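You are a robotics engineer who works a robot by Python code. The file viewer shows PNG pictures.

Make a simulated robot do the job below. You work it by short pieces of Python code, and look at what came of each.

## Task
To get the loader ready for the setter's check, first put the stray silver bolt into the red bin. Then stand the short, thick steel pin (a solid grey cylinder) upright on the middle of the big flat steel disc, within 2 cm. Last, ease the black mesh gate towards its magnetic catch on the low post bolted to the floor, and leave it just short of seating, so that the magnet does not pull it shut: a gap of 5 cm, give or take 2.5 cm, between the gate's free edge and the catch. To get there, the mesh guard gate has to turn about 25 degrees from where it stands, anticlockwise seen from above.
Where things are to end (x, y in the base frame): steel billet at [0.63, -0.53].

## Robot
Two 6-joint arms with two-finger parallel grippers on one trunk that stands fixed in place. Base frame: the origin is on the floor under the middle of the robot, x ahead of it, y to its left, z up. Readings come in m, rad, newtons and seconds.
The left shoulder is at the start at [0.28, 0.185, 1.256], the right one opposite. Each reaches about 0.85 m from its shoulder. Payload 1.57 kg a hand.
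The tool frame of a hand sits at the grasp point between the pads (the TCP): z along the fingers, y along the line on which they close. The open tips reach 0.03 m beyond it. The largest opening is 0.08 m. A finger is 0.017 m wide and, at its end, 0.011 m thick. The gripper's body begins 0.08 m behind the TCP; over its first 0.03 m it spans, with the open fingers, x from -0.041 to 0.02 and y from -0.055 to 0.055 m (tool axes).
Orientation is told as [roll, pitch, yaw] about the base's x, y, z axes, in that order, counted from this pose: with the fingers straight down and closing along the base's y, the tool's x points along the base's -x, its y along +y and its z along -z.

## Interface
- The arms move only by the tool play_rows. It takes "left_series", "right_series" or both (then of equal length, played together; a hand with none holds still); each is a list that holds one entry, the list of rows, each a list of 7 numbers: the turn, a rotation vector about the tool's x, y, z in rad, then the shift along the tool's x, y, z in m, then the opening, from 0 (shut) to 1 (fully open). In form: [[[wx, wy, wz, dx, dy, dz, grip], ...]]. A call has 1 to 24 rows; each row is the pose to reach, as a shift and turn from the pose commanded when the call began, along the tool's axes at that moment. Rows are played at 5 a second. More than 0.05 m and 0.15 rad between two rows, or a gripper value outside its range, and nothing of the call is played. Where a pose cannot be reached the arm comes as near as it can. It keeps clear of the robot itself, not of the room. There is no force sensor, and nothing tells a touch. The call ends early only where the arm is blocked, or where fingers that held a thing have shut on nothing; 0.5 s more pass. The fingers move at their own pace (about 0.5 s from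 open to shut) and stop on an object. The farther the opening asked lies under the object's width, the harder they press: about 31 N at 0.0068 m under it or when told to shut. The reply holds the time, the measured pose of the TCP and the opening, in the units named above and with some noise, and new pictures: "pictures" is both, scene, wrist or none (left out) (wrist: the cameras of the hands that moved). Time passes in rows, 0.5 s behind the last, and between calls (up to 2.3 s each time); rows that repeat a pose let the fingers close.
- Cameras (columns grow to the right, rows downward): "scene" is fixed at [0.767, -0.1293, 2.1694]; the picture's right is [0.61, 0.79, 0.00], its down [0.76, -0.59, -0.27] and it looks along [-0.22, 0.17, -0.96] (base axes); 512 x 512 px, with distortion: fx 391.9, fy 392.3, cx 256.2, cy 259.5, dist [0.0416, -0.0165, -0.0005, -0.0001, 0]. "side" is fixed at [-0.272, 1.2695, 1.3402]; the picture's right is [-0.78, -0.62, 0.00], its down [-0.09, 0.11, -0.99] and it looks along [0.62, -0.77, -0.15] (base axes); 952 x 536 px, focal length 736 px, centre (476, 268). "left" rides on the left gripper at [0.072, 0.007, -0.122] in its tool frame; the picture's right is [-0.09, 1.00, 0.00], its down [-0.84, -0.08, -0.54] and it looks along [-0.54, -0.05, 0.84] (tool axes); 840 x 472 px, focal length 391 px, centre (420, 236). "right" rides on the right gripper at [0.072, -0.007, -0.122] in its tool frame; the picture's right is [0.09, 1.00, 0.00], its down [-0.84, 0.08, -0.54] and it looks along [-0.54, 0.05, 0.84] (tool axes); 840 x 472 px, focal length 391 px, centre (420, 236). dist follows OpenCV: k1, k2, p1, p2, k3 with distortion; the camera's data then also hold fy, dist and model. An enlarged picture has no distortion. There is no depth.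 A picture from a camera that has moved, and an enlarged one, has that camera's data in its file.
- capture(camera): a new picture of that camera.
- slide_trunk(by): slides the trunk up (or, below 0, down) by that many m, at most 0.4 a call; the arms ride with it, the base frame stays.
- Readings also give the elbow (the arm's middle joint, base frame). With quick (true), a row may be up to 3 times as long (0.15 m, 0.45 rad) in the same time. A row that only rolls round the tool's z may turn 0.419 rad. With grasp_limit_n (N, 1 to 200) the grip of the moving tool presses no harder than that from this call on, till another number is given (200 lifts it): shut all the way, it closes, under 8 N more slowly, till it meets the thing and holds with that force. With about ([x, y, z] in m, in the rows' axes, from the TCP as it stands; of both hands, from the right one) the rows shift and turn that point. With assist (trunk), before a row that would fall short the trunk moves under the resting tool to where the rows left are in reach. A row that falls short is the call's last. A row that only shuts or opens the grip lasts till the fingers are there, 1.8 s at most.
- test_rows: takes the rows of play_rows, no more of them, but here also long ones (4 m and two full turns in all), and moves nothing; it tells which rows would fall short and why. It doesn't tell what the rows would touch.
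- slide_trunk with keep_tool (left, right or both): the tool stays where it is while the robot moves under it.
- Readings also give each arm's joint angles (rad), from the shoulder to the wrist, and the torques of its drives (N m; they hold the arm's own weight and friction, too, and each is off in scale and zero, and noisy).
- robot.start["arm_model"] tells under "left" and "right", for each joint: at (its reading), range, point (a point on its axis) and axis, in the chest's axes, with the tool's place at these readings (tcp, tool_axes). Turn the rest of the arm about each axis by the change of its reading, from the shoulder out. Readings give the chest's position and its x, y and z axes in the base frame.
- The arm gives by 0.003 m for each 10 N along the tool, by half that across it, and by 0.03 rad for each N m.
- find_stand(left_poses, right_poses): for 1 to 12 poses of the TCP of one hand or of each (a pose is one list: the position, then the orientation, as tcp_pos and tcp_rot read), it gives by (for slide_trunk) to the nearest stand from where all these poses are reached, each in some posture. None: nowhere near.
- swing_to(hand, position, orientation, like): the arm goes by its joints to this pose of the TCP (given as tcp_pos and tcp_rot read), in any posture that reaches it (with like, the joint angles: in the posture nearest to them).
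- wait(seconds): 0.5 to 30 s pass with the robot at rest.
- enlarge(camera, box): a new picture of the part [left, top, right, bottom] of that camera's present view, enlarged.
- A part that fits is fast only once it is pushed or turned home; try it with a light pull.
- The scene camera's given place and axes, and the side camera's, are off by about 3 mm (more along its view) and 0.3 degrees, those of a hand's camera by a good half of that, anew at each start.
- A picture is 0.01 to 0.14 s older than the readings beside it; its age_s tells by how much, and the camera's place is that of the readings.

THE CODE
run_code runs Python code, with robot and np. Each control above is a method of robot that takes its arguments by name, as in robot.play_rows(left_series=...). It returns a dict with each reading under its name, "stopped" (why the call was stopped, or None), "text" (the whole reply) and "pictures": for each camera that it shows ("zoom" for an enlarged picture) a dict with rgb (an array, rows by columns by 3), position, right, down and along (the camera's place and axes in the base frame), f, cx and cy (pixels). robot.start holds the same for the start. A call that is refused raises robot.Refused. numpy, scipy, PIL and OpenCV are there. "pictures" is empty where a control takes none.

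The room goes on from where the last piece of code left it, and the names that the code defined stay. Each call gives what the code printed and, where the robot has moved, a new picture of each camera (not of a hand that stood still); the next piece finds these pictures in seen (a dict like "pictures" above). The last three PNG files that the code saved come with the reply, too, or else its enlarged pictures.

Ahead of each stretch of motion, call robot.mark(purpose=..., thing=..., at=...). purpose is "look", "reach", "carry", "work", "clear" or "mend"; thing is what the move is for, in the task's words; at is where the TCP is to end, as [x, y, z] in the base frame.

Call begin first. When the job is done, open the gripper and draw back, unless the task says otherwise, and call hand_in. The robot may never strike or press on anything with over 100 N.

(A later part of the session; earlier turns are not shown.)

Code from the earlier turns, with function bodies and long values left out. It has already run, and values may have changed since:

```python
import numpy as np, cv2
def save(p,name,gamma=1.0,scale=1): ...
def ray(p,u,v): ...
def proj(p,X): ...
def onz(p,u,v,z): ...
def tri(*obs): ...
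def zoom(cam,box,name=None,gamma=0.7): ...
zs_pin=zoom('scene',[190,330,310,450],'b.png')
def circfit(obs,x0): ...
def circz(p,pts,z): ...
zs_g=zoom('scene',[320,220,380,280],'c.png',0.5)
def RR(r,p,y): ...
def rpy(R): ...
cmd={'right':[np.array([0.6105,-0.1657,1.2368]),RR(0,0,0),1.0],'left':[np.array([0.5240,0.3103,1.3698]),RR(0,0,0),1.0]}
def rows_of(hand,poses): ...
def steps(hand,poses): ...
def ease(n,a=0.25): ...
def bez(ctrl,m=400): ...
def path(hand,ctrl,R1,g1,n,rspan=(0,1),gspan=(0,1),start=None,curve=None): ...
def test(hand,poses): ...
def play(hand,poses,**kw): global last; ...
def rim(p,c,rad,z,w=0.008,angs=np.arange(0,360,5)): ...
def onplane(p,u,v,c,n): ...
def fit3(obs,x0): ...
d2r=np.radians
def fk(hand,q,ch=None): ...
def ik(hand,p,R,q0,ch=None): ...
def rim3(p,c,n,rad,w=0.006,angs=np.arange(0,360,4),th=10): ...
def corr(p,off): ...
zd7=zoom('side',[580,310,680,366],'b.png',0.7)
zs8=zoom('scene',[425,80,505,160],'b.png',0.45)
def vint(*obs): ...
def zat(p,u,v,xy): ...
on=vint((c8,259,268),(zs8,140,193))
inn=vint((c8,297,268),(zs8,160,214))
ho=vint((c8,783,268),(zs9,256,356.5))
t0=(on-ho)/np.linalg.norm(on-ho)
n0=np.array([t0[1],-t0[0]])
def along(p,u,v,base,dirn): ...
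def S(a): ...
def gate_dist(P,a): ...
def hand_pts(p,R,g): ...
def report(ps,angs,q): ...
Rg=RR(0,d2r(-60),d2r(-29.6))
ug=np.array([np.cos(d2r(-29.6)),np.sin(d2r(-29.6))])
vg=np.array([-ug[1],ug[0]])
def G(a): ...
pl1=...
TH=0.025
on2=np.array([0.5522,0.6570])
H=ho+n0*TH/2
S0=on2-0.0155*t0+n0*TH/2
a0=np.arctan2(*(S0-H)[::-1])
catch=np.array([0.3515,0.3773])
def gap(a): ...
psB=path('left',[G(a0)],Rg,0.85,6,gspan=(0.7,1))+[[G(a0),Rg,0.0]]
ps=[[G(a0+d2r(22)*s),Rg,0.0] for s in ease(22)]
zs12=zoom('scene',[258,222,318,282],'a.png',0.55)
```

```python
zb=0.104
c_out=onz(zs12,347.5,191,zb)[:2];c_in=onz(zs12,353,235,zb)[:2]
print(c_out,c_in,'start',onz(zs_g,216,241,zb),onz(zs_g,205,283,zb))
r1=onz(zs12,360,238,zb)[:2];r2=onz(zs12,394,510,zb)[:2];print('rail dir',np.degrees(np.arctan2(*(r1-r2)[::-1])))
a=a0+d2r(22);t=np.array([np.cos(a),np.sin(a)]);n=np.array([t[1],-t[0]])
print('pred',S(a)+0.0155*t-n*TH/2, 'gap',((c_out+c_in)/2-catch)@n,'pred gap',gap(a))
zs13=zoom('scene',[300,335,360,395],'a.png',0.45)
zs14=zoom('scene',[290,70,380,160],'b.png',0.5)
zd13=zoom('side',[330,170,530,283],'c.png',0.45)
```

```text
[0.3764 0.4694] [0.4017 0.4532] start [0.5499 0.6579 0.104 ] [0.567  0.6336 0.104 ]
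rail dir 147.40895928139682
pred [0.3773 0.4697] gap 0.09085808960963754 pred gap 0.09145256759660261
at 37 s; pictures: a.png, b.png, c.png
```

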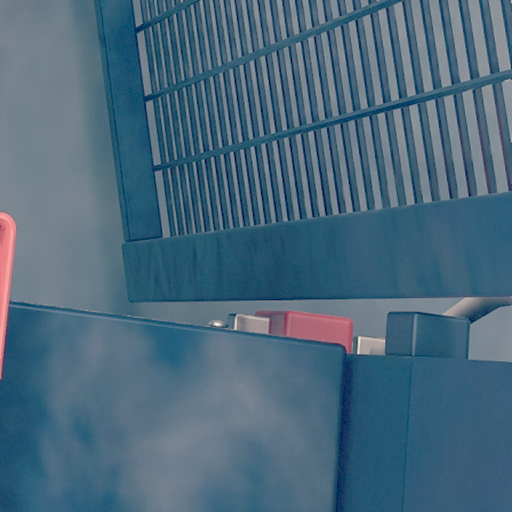

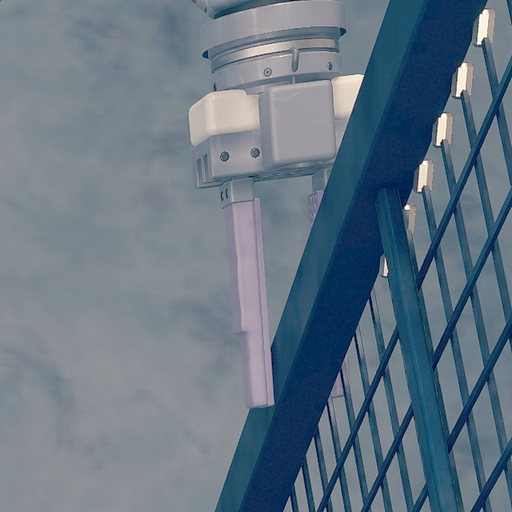

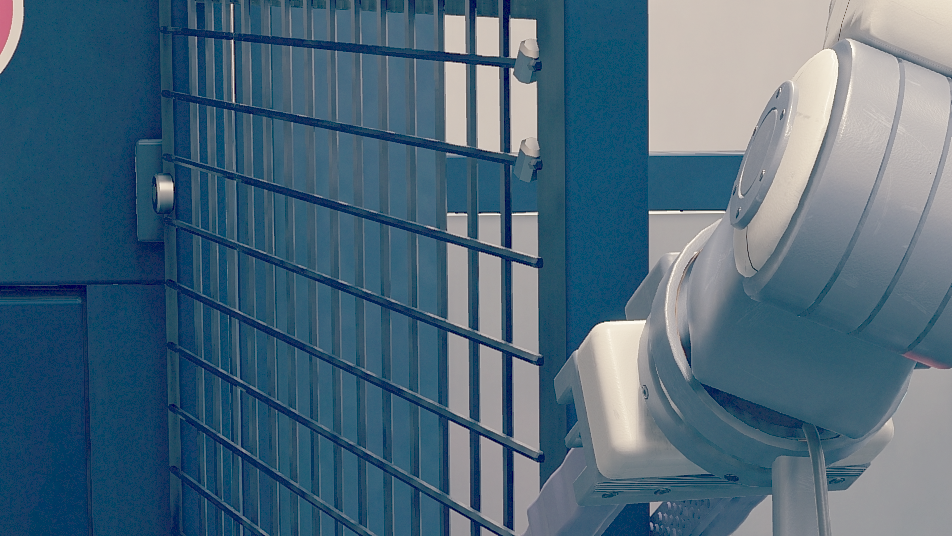

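```python
dev=np.array(last['left_tcp_pos'])-cmd['left'][0];print(dev,dev[:2]@t,dev[:2]@n)
rel=np.r_[t*np.clip(dev[:2]@t,-0.005,0.005),0]
ps=[[G(a0+d2r(22+3.6*s))+rel*s,Rg,0.0] for s in ease(8,0.4)]
r=play('left',ps)
zs15=zoom('scene',[262,228,304,270],'a.png',0.55)
```

```text
[-0.0043  0.0018  0.0003] 0.004614306998376959 -0.0008780110944635415
stopped: None
time_s: 38.9
left_tcp_pos: [0.3661, 0.4438, 1.1711]
left_tcp_rot: [0.001, -1.05, -0.507]
left_width: 0.026
left_joint angles: [1.806, 0.524, 0.0, 2.128, 0.705, 1.408, -2.784]
left_joint torques: [0.83, -9.19, -0.09, -3.25, -0.79, 0.67, -0.14]
left_elbow: [0.2311, 0.3779, 1.5226]
right_tcp_pos: [0.6129, -0.5084, 1.0402]
right_tcp_rot: [0.002, -0.138, -0.769]
right_width: 0.0796
right_joint angles: [0.771, 0.703, 0.0, 1.84, 0.003, 0.459, -0.009]
right_joint torques: [0.79, -18.7, 0.18, -3.71, 0.07, -0.09, 0.07]
right_elbow: [0.4529, -0.3502, 1.4846]
left joints allow a turn about the tool's z of: [0.175, -5.76]
trunk travel left (down, up): [-0.851, 0.139]
chest position: [0.2793, 0.0004, 1.2546]
chest axes: [[1.0, -0.0003, -0.0002], [0.0003, 1.0, 0.0], [0.0002, 0.0, 1.0]]
at 39 s; pictures: scene, left, side, a.png
```

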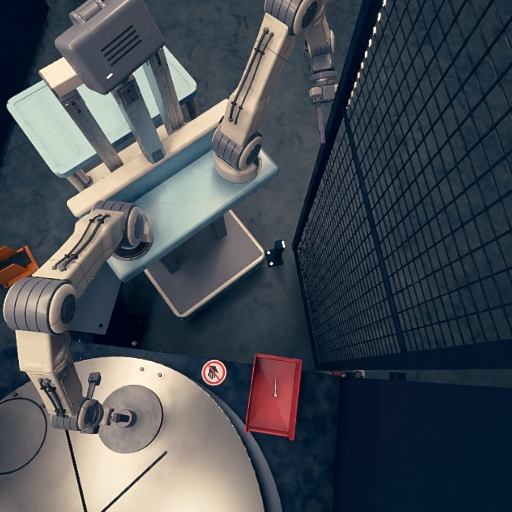

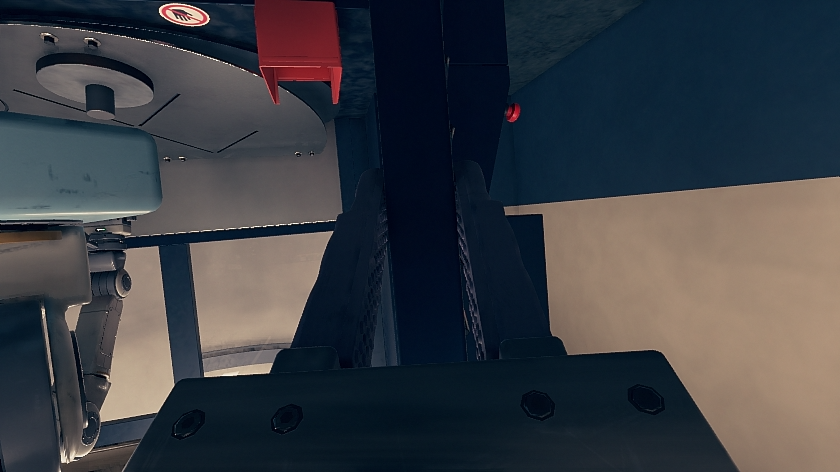

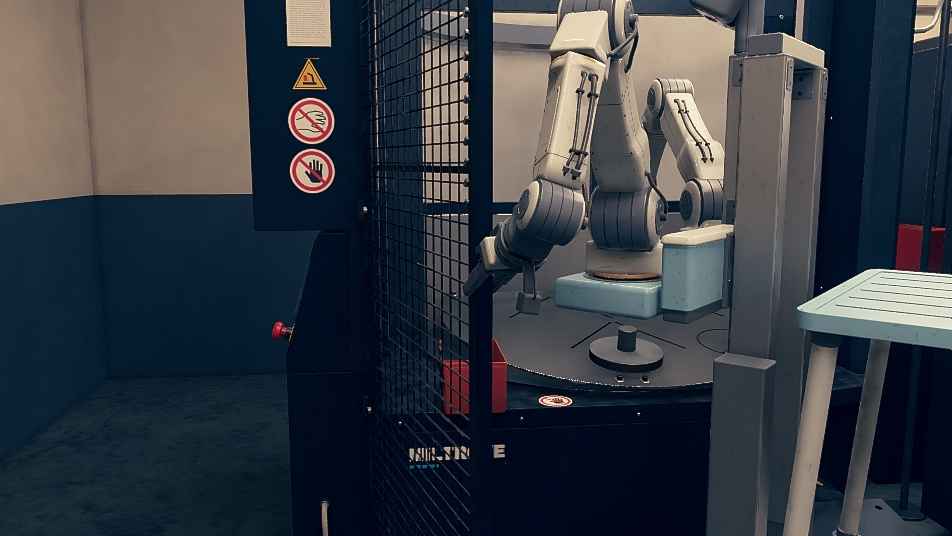

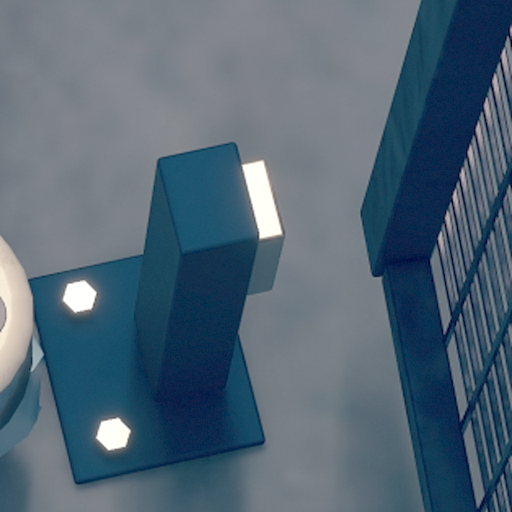

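```python
aF=a0+d2r(25.6);t=np.array([np.cos(aF),np.sin(aF)]);n=np.array([t[1],-t[0]])
c_out=onz(zs15,360,211,zb)[:2];c_in=onz(zs15,372,275,zb)[:2]
print(c_out,c_in,'gap',((c_out+c_in)/2-catch)@n,np.linalg.norm((c_out+c_in)/2-catch))
p0=cmd['left'][0];U=np.r_[ug,0];V=np.r_[vg,0]
end=p0-U*0.125+V*0.02
Rend=RR(0,d2r(-46),d2r(-36))
psC=[[p0,Rg,1.0]]+path('left',[p0-U*0.08,end],Rend,1.0,8,rspan=(0.15,1),start=[p0,Rg,1.0])
report(psC,[aF]*9,last['left_joint angles']);test('left',psC)
```

```text
[0.356  0.4345] [0.3829 0.4196] gap 0.05216550404463601 0.05291982008918866
[0.365 0.443 1.17 ] [ 1.8   0.52  2.13  0.7   1.41 -2.78] e0.0000 fing 0.025 body 0.046 arm 0.130
[0.359 0.447 1.17 ] [ 1.82  0.53  2.11  0.68  1.42 -2.78] e0.0000 fing 0.025 body 0.053 arm 0.133
[0.344 0.456 1.17 ] [ 1.85  0.55  2.05  0.65  1.45 -2.77] e0.0000 fing 0.024 body 0.070 arm 0.139
[0.327 0.466 1.17 ] [ 1.86  0.56  2.    0.6   1.46 -2.76] e0.0000 fing 0.027 body 0.085 arm 0.143
[0.311 0.478 1.17 ] [ 1.88  0.57  1.94  0.56  1.47 -2.75] e0.0000 fing 0.040 body 0.101 arm 0.146
[0.296 0.49  1.17 ] [ 1.89  0.58  1.87  0.51  1.48 -2.73] e0.0000 fing 0.057 body 0.117 arm 0.148
[0.282 0.503 1.17 ] [ 1.89  0.6   1.8   0.48  1.5  -2.72] e0.0000 fing 0.075 body 0.132 arm 0.149
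[0.27  0.516 1.17 ] [ 1.89  0.61  1.74  0.44  1.51 -2.71] e0.0000 fing 0.092 body 0.146 arm 0.150
[0.266 0.522 1.17 ] [ 1.89  0.62  1.71  0.43  1.51 -2.71] e0.0000 fing 0.100 body 0.151 arm 0.149
steps (np.float64(0.019468203309430786), 0.04826154906826985)
every row is in reach
at 39 s; pictures: scene, side
```

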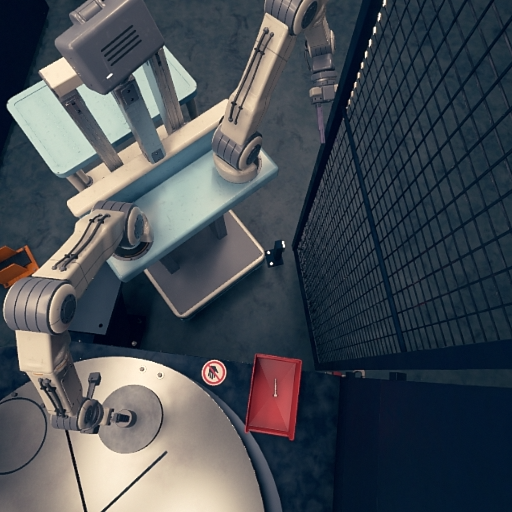

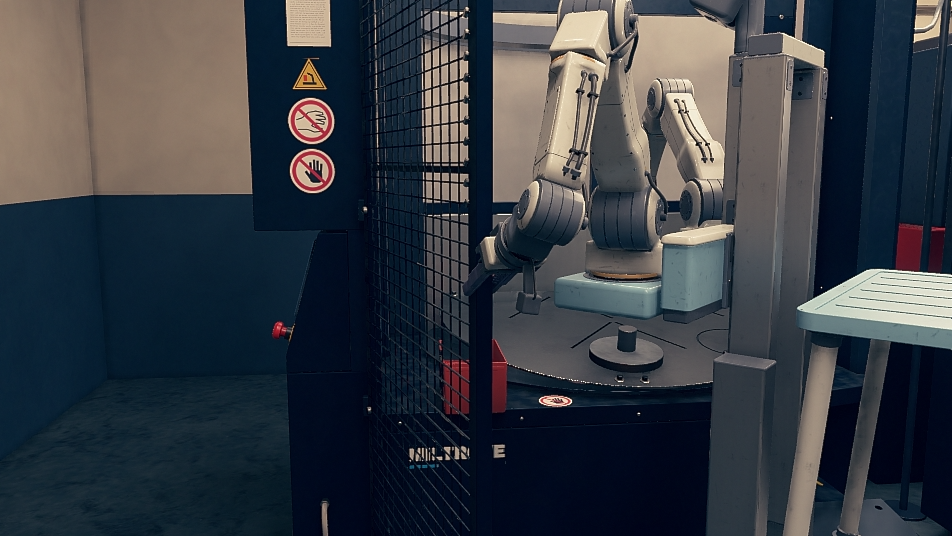

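```python
robot.mark(purpose='clear',thing='black mesh gate',at=end.tolist())
r=play('left',psC[:1])
zs16=zoom('scene',[262,228,304,270],'a.png',0.55)
```

```text
stopped: None
time_s: 39.7
left_tcp_pos: [0.3639, 0.4434, 1.1701]
left_tcp_rot: [0.002, -1.047, -0.52]
left_width: 0.0799
left_joint angles: [1.805, 0.524, 0.0, 2.124, 0.695, 1.41, -2.784]
left_joint torques: [-0.33, -8.95, -0.18, -3.86, 0.32, 0.91, -0.01]
left_elbow: [0.2345, 0.3726, 1.5236]
right_tcp_pos: [0.6129, -0.5082, 1.0404]
right_tcp_rot: [0.002, -0.138, -0.769]
right_width: 0.0796
right_joint angles: [0.773, 0.703, 0.0, 1.84, 0.005, 0.459, -0.009]
right_joint torques: [0.9, -18.62, 0.19, -3.78, 0.05, -0.1, 0.09]
right_elbow: [0.4529, -0.3502, 1.4846]
left joints allow a turn about the tool's z of: [0.175, -5.76]
trunk travel left (down, up): [-0.851, 0.139]
chest position: [0.2792, 0.0005, 1.2546]
chest axes: [[1.0, 0.0001, -0.0001], [-0.0001, 1.0, 0.0], [0.0001, 0.0, 1.0]]
at 40 s; pictures: scene, left, side, a.png
```

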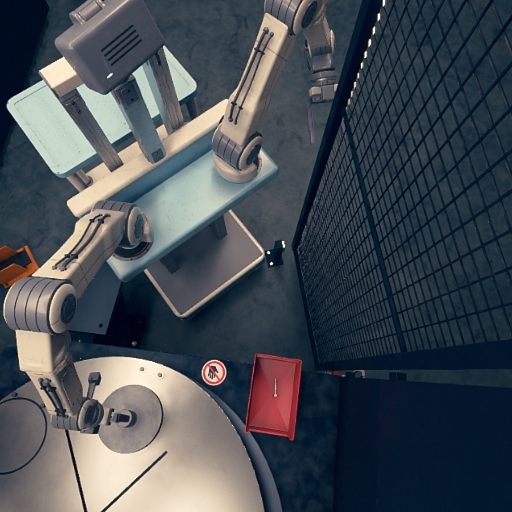

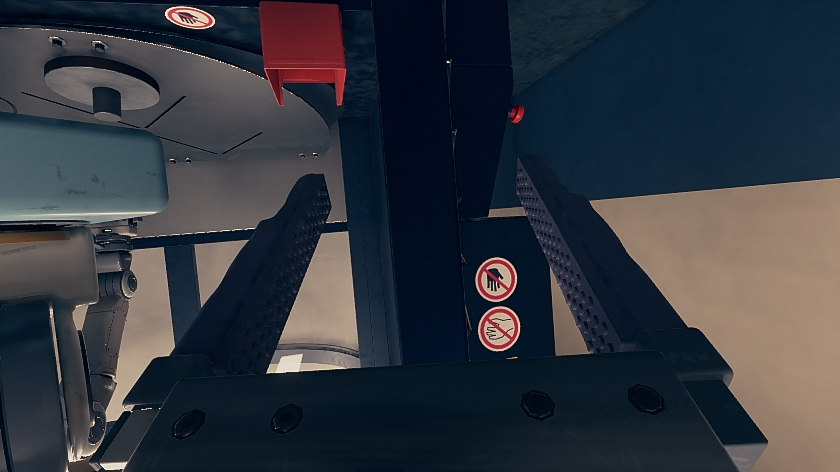

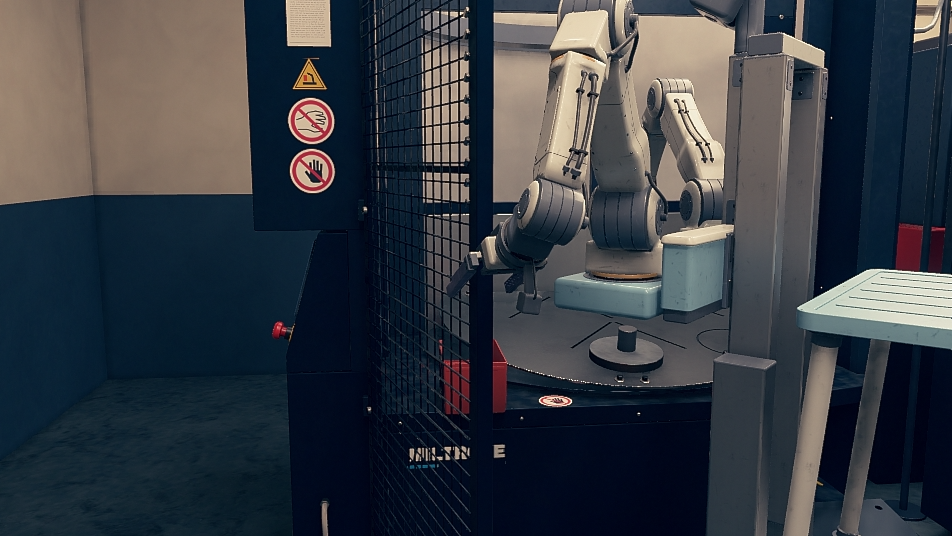

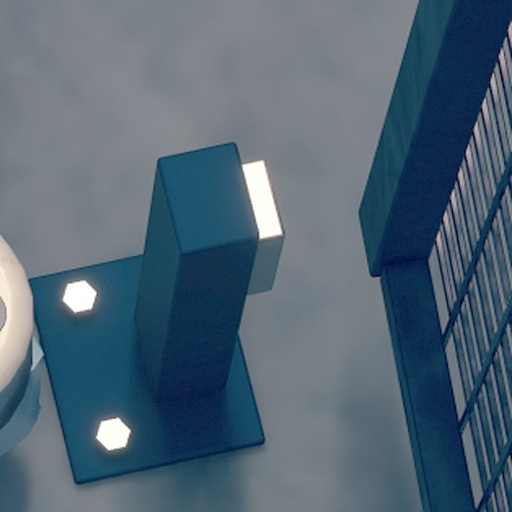

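```python
r=play('left',psC[1:])
zs17=zoom('scene',[262,228,304,270],'a.png',0.55)
zs18=zoom('scene',[190,330,310,450],'b.png',0.7)
zd18=zoom('side',[580,310,680,366],'c.png',0.7)
def shift(a,b,sl):
    A=a['rgb'][sl].astype(np.float32).mean(2);B=b['rgb'][sl].astype(np.float32).mean(2)
    W=np.eye(2,3,dtype=np.float32);return cv2.findTransformECC(A,B,W,cv2.MOTION_TRANSLATION)[1][:,2]
print('gate px',shift(zs16,zs17,np.s_[150:330,330:430]),'pin px',shift(zd7,zd18,np.s_[140:420,335:560]),'bin px',shift(zs_pin,zs18,np.s_[380:490,220:470]))
```

```text
stopped: None
time_s: 41.9
left_tcp_pos: [0.2666, 0.5225, 1.1707]
left_tcp_rot: [-0.006, -0.801, -0.619]
left_width: 0.0799
left_joint angles: [1.894, 0.62, 0.0, 1.712, 0.431, 1.513, -2.702]
left_joint torques: [0.2, -10.54, -0.16, -5.42, 0.32, 0.74, 0.0]
left_elbow: [0.2094, 0.3921, 1.5043]
right_tcp_pos: [0.6128, -0.5083, 1.0403]
right_tcp_rot: [0.002, -0.138, -0.769]
right_width: 0.0796
right_joint angles: [0.773, 0.703, 0.0, 1.84, 0.005, 0.459, -0.009]
right_joint torques: [0.81, -18.74, 0.15, -3.64, 0.03, -0.11, 0.11]
right_elbow: [0.4529, -0.3502, 1.4846]
left joints allow a turn about the tool's z of: [0.175, -5.585]
trunk travel left (down, up): [-0.851, 0.139]
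chest position: [0.2792, 0.0005, 1.2546]
chest axes: [[1.0, 0.0, -0.0001], [0.0, 1.0, 0.0], [0.0001, 0.0, 1.0]]
gate px [0.0089 0.0223] pin px [-0.2678  0.0389] bin px [-0.018  -0.0442]
at 42 s; pictures: scene, left, side, a.png, b.png, c.png
```

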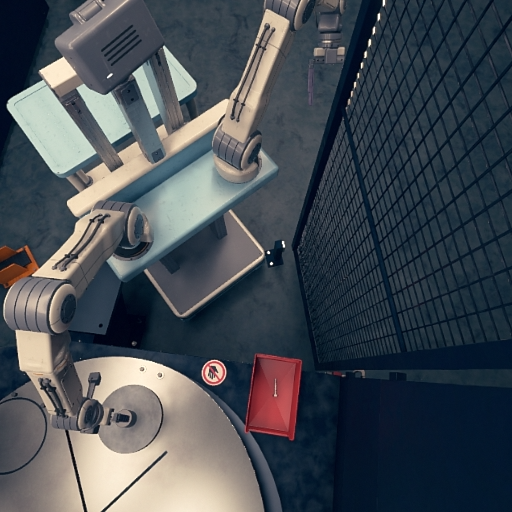

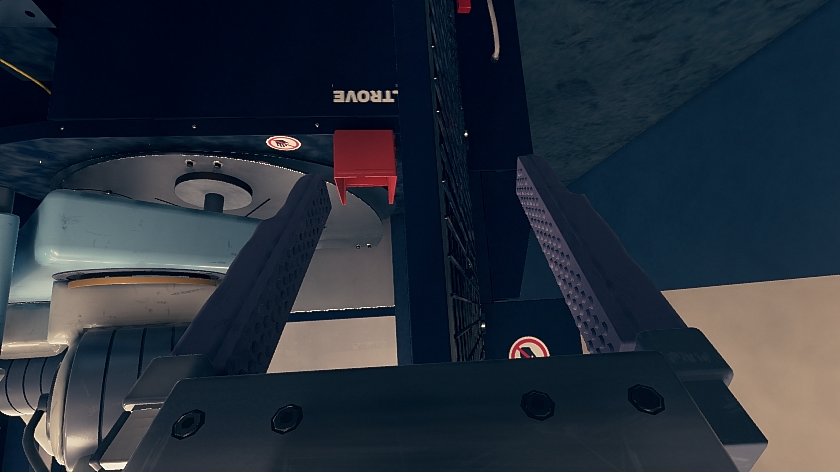

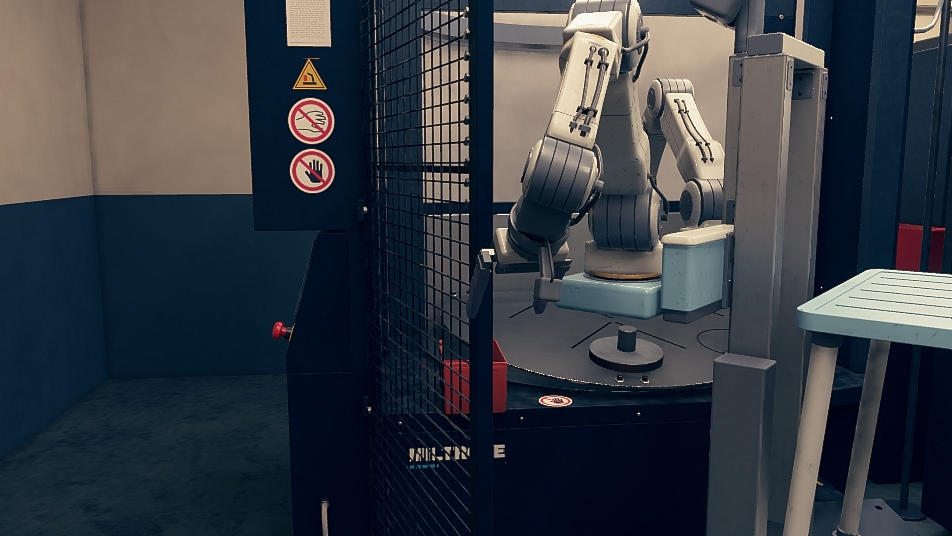

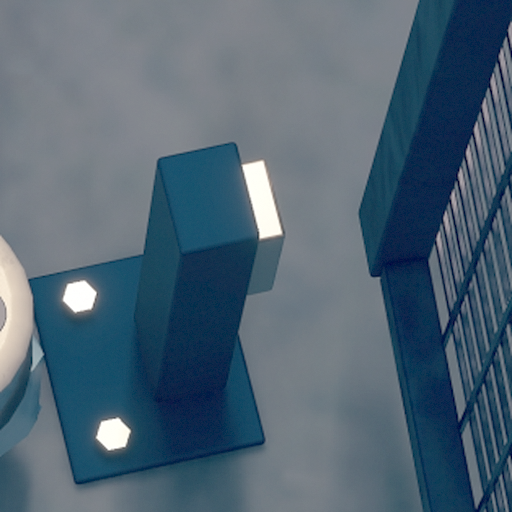

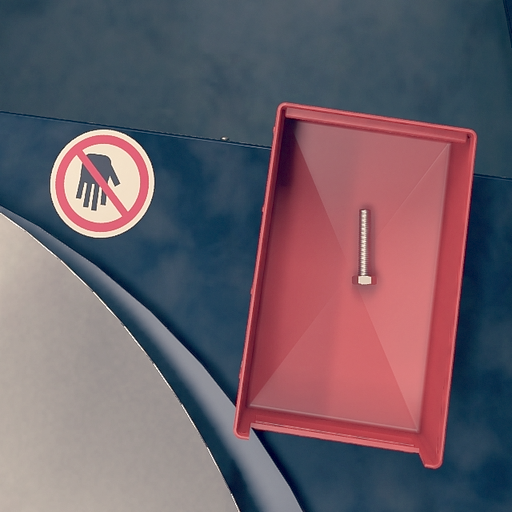

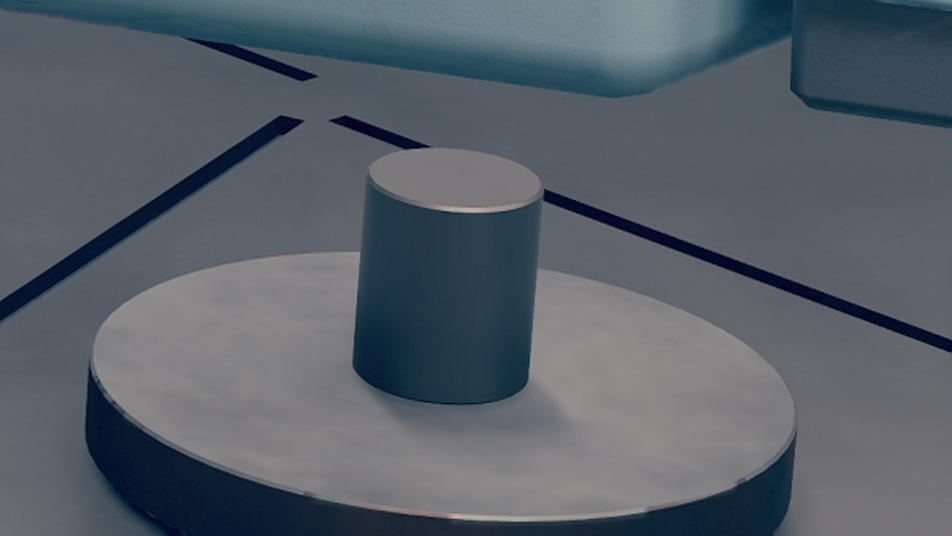

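Request:
hand_in()

```text
Handed in.
```

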